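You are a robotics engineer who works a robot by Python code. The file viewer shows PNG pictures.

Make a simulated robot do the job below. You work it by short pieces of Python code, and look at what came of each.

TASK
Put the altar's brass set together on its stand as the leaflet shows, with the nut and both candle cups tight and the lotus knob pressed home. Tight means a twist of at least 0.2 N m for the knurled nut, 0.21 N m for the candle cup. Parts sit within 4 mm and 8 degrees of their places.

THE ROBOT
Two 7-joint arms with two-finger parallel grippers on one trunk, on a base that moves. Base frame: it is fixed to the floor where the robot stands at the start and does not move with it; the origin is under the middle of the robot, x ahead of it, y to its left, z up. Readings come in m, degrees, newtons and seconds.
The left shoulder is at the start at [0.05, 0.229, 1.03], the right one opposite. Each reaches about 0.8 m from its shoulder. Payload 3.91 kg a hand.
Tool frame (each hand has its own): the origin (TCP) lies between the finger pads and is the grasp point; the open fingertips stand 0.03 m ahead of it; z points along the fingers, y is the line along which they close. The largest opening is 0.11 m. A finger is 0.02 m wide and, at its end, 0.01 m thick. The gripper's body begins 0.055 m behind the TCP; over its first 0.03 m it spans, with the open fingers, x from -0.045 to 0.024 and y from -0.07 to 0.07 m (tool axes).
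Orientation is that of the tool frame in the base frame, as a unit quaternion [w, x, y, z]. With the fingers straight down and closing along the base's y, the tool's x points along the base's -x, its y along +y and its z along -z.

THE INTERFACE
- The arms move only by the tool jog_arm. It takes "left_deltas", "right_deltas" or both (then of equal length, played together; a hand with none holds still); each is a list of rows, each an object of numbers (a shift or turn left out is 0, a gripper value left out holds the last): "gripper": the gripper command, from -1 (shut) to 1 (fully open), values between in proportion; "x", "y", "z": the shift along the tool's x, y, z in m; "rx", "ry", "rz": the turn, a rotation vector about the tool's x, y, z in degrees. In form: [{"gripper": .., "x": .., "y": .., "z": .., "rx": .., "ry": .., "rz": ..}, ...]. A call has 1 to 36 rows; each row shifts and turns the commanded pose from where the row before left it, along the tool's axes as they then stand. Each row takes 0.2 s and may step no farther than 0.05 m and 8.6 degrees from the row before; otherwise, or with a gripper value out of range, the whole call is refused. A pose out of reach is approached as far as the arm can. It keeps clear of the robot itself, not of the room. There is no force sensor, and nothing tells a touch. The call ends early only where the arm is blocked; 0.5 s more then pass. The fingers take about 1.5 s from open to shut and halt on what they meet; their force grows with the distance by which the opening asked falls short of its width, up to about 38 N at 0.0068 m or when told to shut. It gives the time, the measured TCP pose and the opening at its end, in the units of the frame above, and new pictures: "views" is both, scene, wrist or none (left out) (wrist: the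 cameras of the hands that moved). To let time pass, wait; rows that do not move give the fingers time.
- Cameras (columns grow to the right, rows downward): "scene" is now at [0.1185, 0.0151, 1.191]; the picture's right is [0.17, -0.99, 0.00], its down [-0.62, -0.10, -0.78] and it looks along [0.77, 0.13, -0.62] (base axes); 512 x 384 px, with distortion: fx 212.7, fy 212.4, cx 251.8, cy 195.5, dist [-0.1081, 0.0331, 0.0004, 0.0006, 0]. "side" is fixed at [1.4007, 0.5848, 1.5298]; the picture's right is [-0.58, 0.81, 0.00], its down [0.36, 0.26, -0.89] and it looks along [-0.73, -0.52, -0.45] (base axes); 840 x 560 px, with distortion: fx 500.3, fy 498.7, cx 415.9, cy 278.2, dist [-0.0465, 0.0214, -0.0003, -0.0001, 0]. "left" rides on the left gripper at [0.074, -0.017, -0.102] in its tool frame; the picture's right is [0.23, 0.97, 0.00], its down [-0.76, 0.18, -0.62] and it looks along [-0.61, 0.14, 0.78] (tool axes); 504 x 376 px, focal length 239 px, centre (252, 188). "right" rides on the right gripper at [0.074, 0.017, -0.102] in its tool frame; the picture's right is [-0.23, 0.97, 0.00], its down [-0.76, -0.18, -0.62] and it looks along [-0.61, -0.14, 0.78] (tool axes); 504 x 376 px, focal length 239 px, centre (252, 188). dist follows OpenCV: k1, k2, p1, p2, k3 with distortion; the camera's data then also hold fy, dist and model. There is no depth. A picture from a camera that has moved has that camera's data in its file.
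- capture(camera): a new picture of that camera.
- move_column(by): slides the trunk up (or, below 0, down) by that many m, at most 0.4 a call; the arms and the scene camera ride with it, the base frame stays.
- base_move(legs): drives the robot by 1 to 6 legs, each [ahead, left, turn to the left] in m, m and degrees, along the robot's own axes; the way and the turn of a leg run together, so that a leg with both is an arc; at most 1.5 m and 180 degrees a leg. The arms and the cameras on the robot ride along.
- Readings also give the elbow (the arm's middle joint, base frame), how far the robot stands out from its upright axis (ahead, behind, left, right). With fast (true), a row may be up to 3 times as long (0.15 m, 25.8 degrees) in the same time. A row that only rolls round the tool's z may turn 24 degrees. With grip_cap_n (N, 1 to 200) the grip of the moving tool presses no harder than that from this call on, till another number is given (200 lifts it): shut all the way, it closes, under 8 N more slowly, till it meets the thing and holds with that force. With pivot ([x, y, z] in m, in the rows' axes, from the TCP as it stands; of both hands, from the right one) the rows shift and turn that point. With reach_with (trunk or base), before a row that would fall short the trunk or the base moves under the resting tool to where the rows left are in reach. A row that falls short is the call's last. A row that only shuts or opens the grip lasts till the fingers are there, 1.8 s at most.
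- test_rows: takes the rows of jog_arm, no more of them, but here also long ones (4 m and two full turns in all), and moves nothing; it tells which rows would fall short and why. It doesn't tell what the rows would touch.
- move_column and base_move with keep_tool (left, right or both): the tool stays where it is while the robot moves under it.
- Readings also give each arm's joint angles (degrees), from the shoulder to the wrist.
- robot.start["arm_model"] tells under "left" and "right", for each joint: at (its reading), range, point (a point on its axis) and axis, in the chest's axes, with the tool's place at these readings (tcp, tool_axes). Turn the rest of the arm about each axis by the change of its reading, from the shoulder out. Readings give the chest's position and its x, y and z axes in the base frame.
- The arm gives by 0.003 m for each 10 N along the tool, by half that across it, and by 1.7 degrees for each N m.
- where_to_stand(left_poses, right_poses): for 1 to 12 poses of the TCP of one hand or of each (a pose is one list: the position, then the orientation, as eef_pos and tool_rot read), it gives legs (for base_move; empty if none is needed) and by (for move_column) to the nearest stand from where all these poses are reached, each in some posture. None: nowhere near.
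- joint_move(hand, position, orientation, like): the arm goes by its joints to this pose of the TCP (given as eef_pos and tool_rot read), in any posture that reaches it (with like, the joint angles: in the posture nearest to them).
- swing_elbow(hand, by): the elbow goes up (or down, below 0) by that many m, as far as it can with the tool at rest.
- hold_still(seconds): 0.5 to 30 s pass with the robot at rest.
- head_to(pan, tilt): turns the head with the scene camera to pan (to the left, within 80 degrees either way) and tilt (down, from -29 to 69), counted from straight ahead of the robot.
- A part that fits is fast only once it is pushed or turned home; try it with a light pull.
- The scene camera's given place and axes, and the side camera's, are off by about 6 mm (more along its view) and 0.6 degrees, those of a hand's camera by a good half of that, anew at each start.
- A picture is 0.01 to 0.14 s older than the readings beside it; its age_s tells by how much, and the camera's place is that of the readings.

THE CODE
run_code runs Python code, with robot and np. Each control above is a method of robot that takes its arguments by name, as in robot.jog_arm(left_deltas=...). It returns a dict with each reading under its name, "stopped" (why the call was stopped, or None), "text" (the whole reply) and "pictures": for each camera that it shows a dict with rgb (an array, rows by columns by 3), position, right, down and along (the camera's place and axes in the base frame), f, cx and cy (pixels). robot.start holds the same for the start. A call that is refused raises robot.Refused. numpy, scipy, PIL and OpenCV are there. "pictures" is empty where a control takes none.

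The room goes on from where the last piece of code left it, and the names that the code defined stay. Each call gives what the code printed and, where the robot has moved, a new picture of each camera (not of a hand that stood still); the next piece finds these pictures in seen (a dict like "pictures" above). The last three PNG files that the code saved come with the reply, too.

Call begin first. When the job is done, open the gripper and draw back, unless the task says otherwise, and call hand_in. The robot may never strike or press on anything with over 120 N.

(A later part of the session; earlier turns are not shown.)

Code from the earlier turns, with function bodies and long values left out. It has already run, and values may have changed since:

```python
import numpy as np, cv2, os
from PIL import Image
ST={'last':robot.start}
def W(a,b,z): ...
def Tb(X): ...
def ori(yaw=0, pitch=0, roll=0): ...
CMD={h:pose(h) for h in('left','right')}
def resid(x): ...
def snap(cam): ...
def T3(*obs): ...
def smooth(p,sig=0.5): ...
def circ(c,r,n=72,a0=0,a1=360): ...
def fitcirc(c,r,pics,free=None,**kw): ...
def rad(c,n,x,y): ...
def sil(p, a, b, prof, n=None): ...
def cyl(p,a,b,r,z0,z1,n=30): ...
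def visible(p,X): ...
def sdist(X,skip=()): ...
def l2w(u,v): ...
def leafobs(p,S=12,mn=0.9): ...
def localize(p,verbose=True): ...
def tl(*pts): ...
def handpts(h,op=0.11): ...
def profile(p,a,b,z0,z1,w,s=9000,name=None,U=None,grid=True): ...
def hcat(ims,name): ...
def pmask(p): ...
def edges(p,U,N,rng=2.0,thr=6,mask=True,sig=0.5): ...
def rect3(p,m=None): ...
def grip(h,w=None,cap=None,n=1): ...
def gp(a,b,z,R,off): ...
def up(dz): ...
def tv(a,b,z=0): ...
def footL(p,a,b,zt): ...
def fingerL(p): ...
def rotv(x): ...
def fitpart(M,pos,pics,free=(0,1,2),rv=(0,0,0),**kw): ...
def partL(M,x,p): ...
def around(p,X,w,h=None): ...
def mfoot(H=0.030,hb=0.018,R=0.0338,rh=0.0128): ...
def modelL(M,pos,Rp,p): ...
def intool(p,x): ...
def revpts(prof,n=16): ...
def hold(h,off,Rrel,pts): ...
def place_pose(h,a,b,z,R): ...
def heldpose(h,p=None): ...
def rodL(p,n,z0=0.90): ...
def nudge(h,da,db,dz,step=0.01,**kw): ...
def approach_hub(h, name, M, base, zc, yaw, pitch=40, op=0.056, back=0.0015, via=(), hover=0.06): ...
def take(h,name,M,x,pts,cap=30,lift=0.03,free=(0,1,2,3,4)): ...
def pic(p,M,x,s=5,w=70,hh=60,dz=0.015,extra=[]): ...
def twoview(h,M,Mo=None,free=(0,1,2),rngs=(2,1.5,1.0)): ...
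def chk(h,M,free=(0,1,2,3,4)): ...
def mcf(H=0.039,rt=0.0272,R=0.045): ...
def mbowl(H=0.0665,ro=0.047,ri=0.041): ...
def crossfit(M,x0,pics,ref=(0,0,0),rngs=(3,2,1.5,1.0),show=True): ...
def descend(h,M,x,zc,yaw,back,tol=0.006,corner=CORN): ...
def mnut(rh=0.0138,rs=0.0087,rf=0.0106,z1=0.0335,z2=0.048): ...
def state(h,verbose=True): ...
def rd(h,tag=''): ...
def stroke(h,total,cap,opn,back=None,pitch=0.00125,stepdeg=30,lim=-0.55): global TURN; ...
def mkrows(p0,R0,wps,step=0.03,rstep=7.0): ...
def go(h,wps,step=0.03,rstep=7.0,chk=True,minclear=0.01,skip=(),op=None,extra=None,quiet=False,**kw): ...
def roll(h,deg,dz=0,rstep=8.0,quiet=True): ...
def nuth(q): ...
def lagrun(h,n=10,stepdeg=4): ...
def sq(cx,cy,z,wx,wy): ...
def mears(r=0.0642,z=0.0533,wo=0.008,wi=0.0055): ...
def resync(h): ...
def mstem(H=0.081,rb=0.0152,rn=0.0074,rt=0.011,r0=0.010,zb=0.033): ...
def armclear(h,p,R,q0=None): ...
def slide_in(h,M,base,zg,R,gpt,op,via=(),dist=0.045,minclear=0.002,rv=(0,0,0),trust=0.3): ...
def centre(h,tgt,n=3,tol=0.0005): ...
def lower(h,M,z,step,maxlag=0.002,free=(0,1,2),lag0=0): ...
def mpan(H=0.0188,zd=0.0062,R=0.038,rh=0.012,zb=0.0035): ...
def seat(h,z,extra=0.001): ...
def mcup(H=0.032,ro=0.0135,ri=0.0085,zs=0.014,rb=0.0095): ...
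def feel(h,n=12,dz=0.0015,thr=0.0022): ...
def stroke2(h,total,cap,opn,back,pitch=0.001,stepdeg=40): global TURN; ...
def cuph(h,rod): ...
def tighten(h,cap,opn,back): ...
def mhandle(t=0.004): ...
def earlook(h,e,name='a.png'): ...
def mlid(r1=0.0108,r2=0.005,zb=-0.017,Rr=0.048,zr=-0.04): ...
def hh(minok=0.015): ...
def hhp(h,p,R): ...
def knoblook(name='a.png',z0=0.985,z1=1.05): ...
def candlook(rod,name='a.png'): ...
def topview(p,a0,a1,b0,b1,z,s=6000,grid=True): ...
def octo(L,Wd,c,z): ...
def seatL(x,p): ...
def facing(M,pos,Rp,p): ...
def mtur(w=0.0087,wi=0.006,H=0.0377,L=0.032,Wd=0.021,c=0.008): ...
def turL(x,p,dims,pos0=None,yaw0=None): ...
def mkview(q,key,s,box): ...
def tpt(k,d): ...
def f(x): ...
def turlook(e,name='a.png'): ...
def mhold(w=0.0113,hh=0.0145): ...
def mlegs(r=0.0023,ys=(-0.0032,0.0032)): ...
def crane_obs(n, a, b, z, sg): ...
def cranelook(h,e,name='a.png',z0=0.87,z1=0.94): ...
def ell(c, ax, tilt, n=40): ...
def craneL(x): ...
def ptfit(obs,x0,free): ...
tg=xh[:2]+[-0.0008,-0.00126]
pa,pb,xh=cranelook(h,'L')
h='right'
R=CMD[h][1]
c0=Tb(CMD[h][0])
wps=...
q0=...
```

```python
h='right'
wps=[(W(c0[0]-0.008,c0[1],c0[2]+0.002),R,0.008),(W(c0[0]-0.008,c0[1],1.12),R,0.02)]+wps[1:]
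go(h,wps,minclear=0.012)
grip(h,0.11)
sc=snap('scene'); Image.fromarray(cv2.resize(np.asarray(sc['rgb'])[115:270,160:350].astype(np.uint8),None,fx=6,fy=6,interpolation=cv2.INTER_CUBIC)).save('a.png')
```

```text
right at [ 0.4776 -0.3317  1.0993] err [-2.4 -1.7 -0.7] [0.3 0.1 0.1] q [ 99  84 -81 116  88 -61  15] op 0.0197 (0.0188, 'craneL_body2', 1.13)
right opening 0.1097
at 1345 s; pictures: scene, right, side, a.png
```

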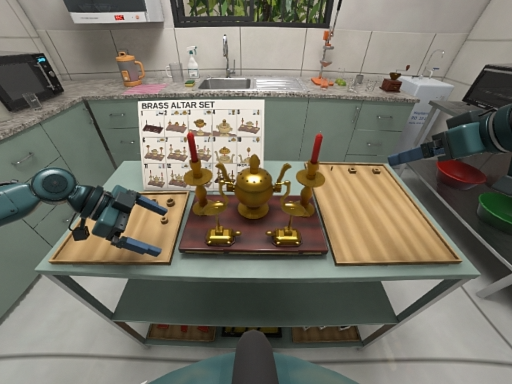

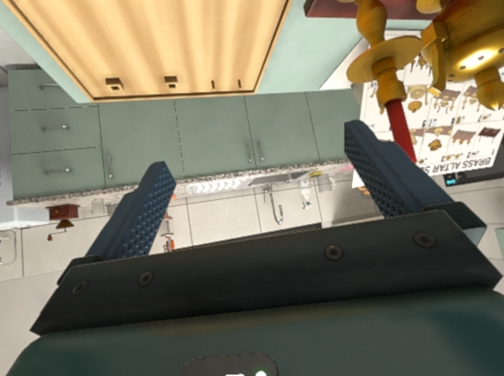

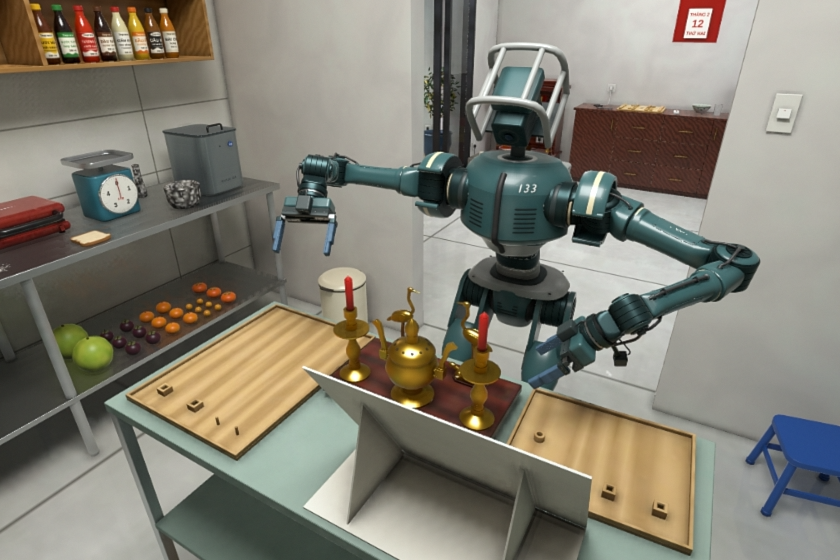

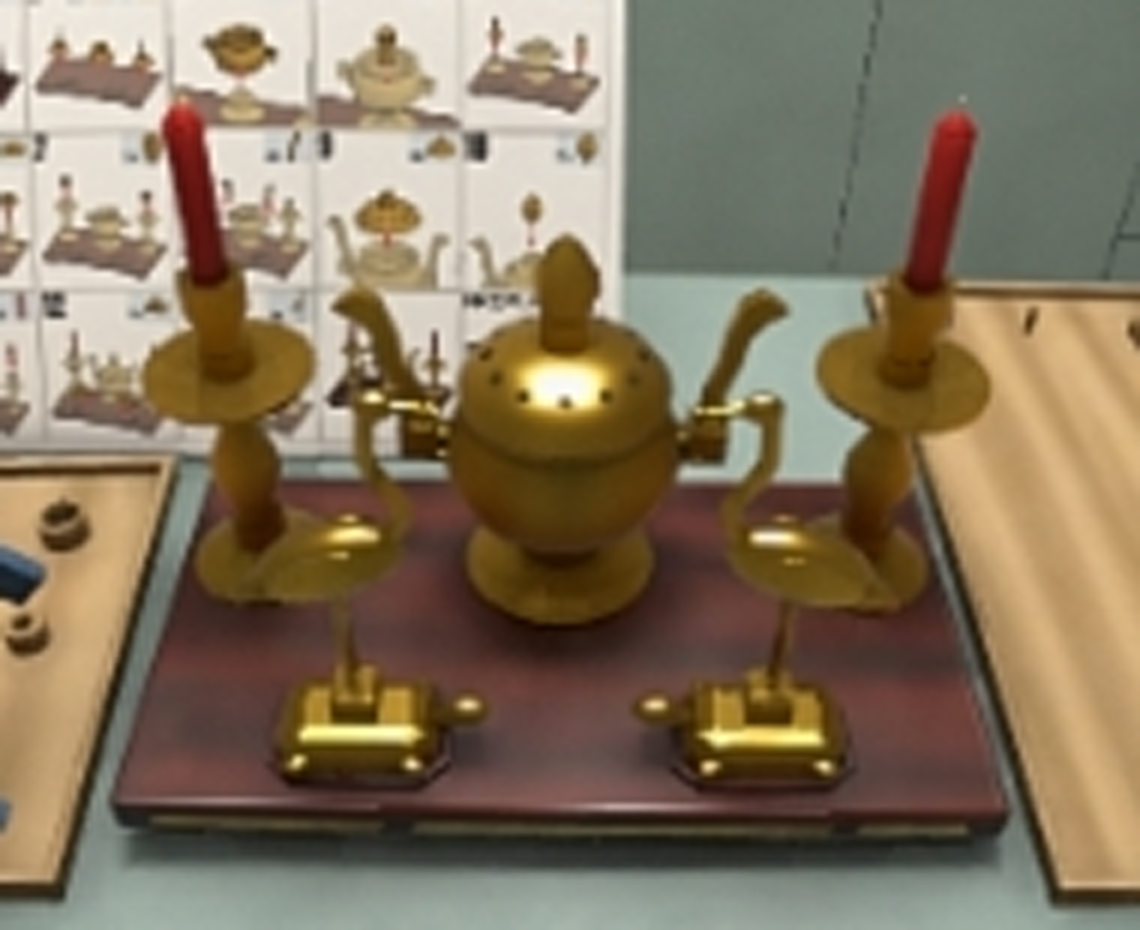

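```python
r=go('left',[(W(0.43,0.33,1.08),ori(-55,42))],minclear=0.01)
try:
    print(r['text'][:1500])
except Exception as e:
    print(r)
```

```text
left at [0.4294 0.3304 1.0797] err [-0.6  0.4 -0.3] [ 0.   0.1 -0.1] q [ 75  86 -58 113 115 -68 -29] op 0.1098 (0.0641, 'stand', 0.0)
t: 1346.5
left_eef_pos: [0.5645, 0.4165, 1.0797]
left_tool_rot: [0.326, 0.385, 0.851, -0.148]
left_opening: 0.1098
left_joint angles: [74.7, 86.0, -58.5, 112.7, 114.9, -68.0, -28.9]
left_elbow: [0.2044, 0.597, 1.1418]
right_eef_pos: [0.6864, -0.2359, 1.0996]
right_tool_rot: [0.372, -0.212, 0.899, 0.09]
right_opening: 0.1097
right_joint angles: [98.7, 83.6, -81.2, 116.3, 88.0, -61.4, 15.1]
right_elbow: [0.3336, -0.4696, 1.1522]
left joints allow a turn about the tool's z of: [140.0, -200.0]
trunk travel left (down, up): [-0.36, 0.143]
robot x, y, heading: [0.1729, 0.0471, 6.3]
stands out: [0.528, 0.295, 0.598, 0.597]
chest position: [0.1723, 0.0536, 1.1407]
chest axes: [[0.9941, 0.1083, -0.0001], [-0.1083, 0.9941, 0.0], [0.0001, 0.0, 1.0]]
head pan, tilt: [0.0, 41.9]
at 1346 s; pictures: scene, left, side
```

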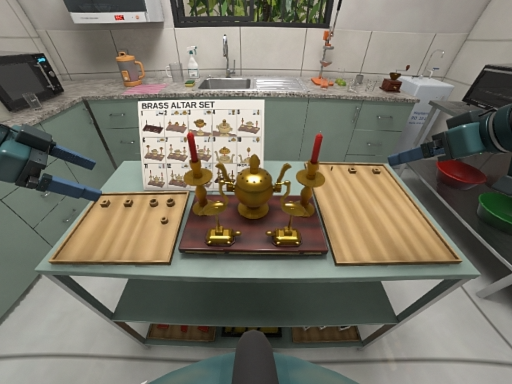

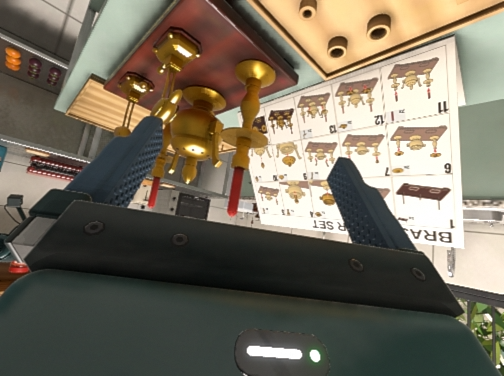

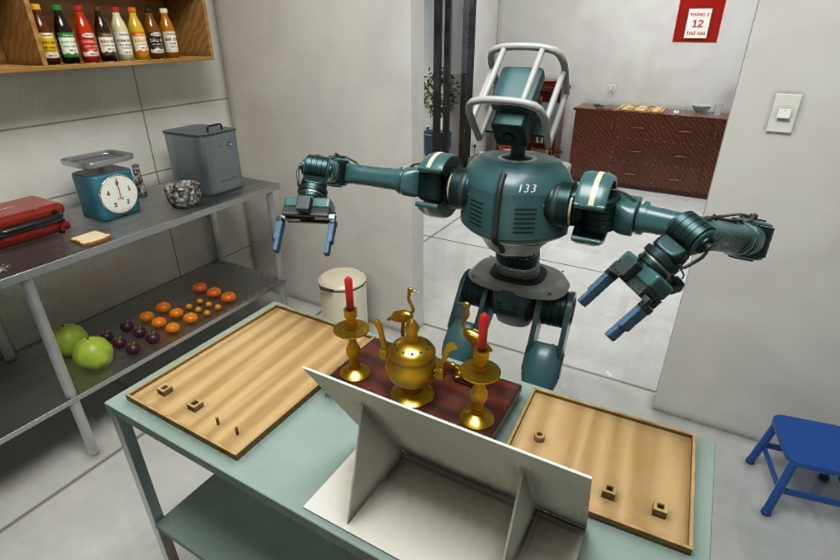

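```python
from PIL import Image
robot.hold_still(seconds=3)
a=robot.capture(camera='scene')['pictures']['scene']['rgb']
b=robot.capture(camera='side')['pictures']['side']['rgb']
Image.fromarray(np.asarray(a,dtype=np.uint8)).crop((160,115,350,270)).resize((1140,930),Image.LANCZOS).save('final_scene.png')
Image.fromarray(np.asarray(b,dtype=np.uint8)).crop((310,260,540,450)).resize((1150,950),Image.LANCZOS).save('final_side.png')
```

```text
at 1349 s; pictures: scene, side, final_scene.png, final_side.png
```

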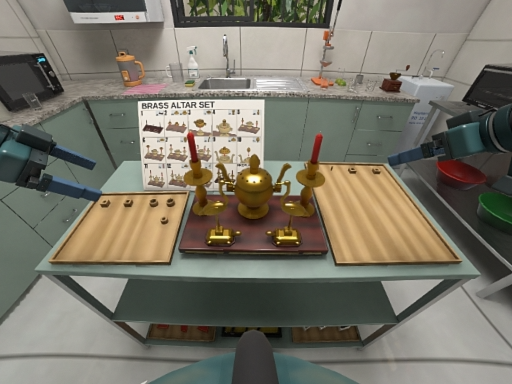

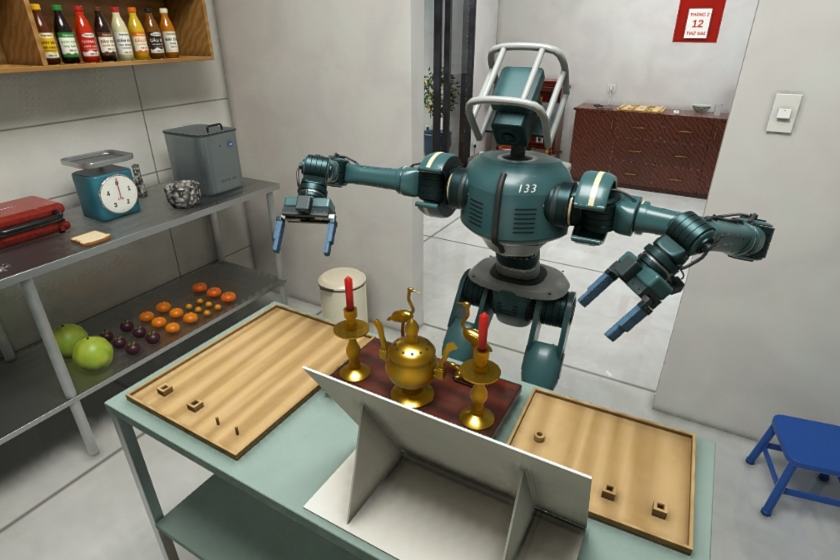

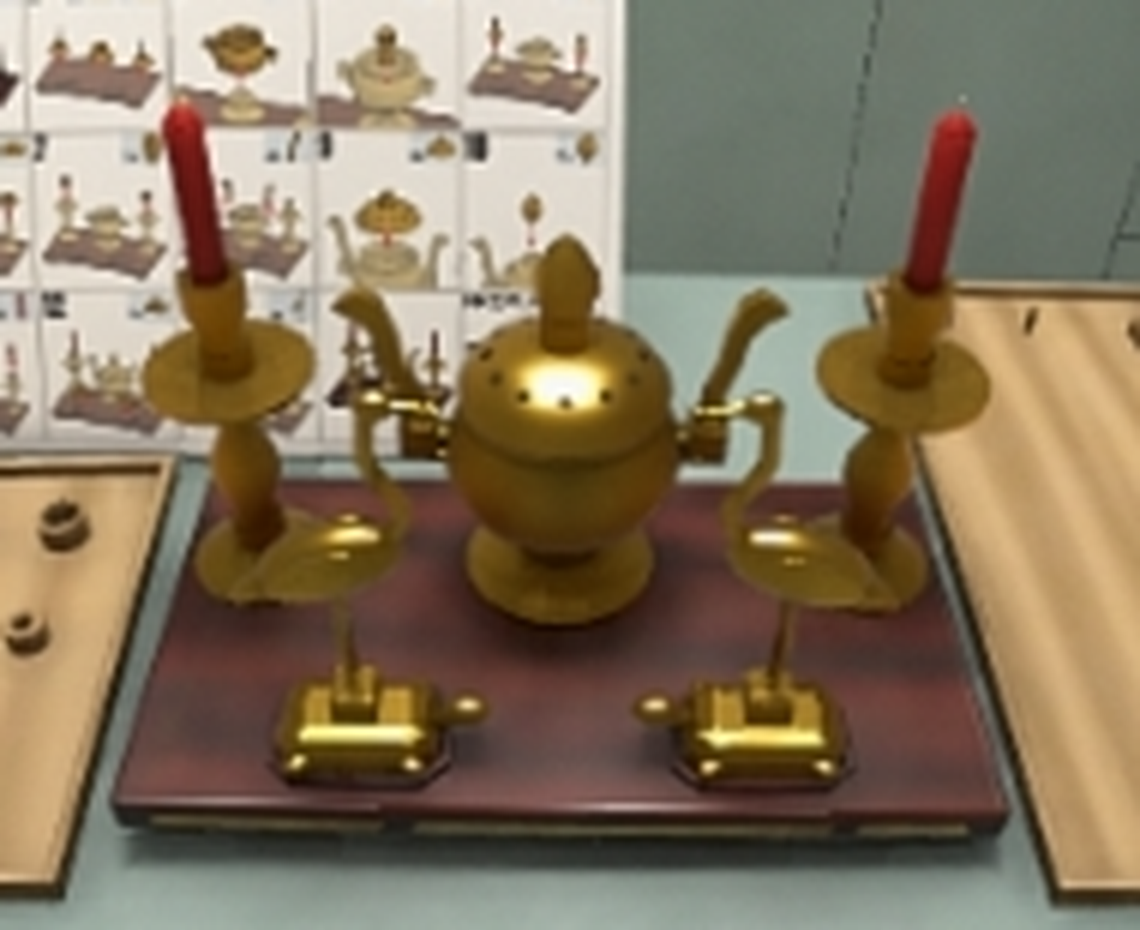

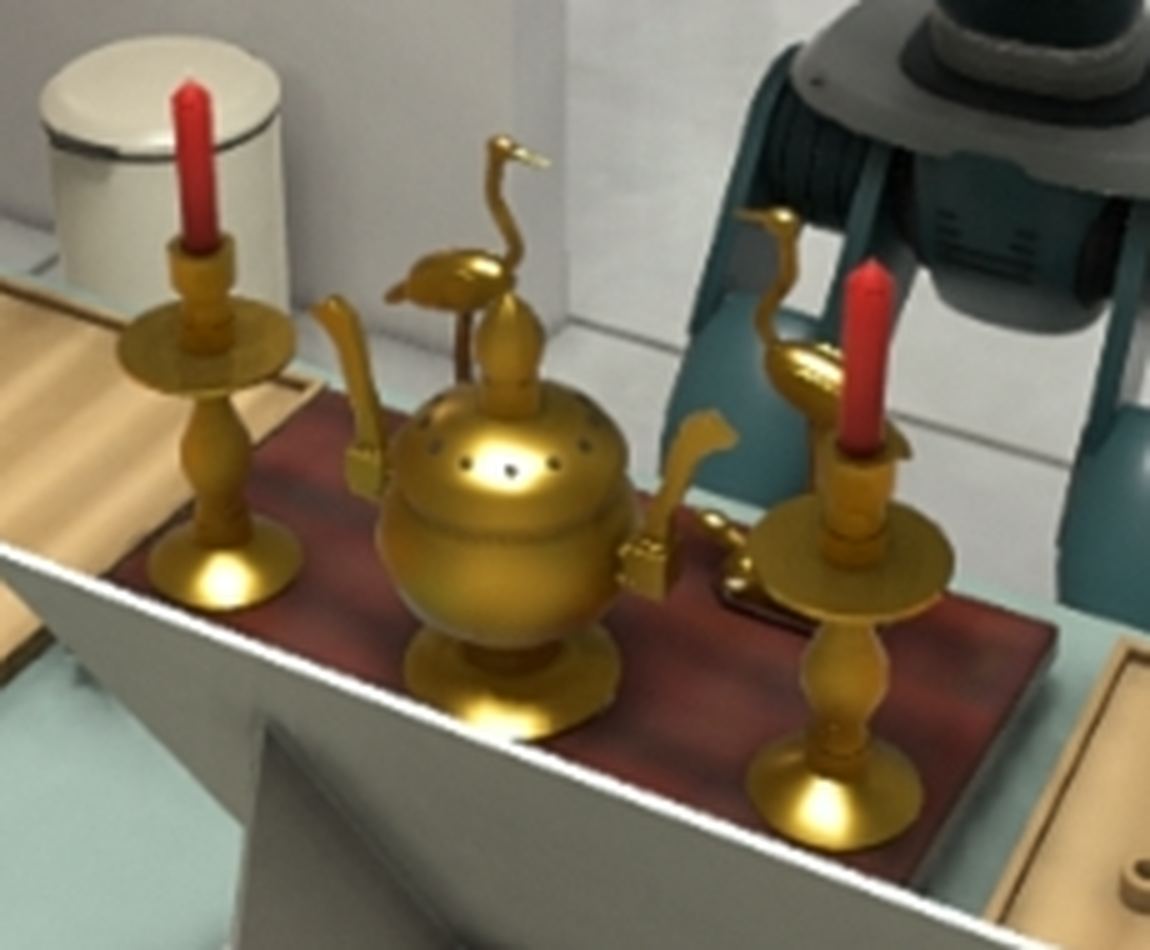

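Request:
hand_in()

```text
Handed in.
```

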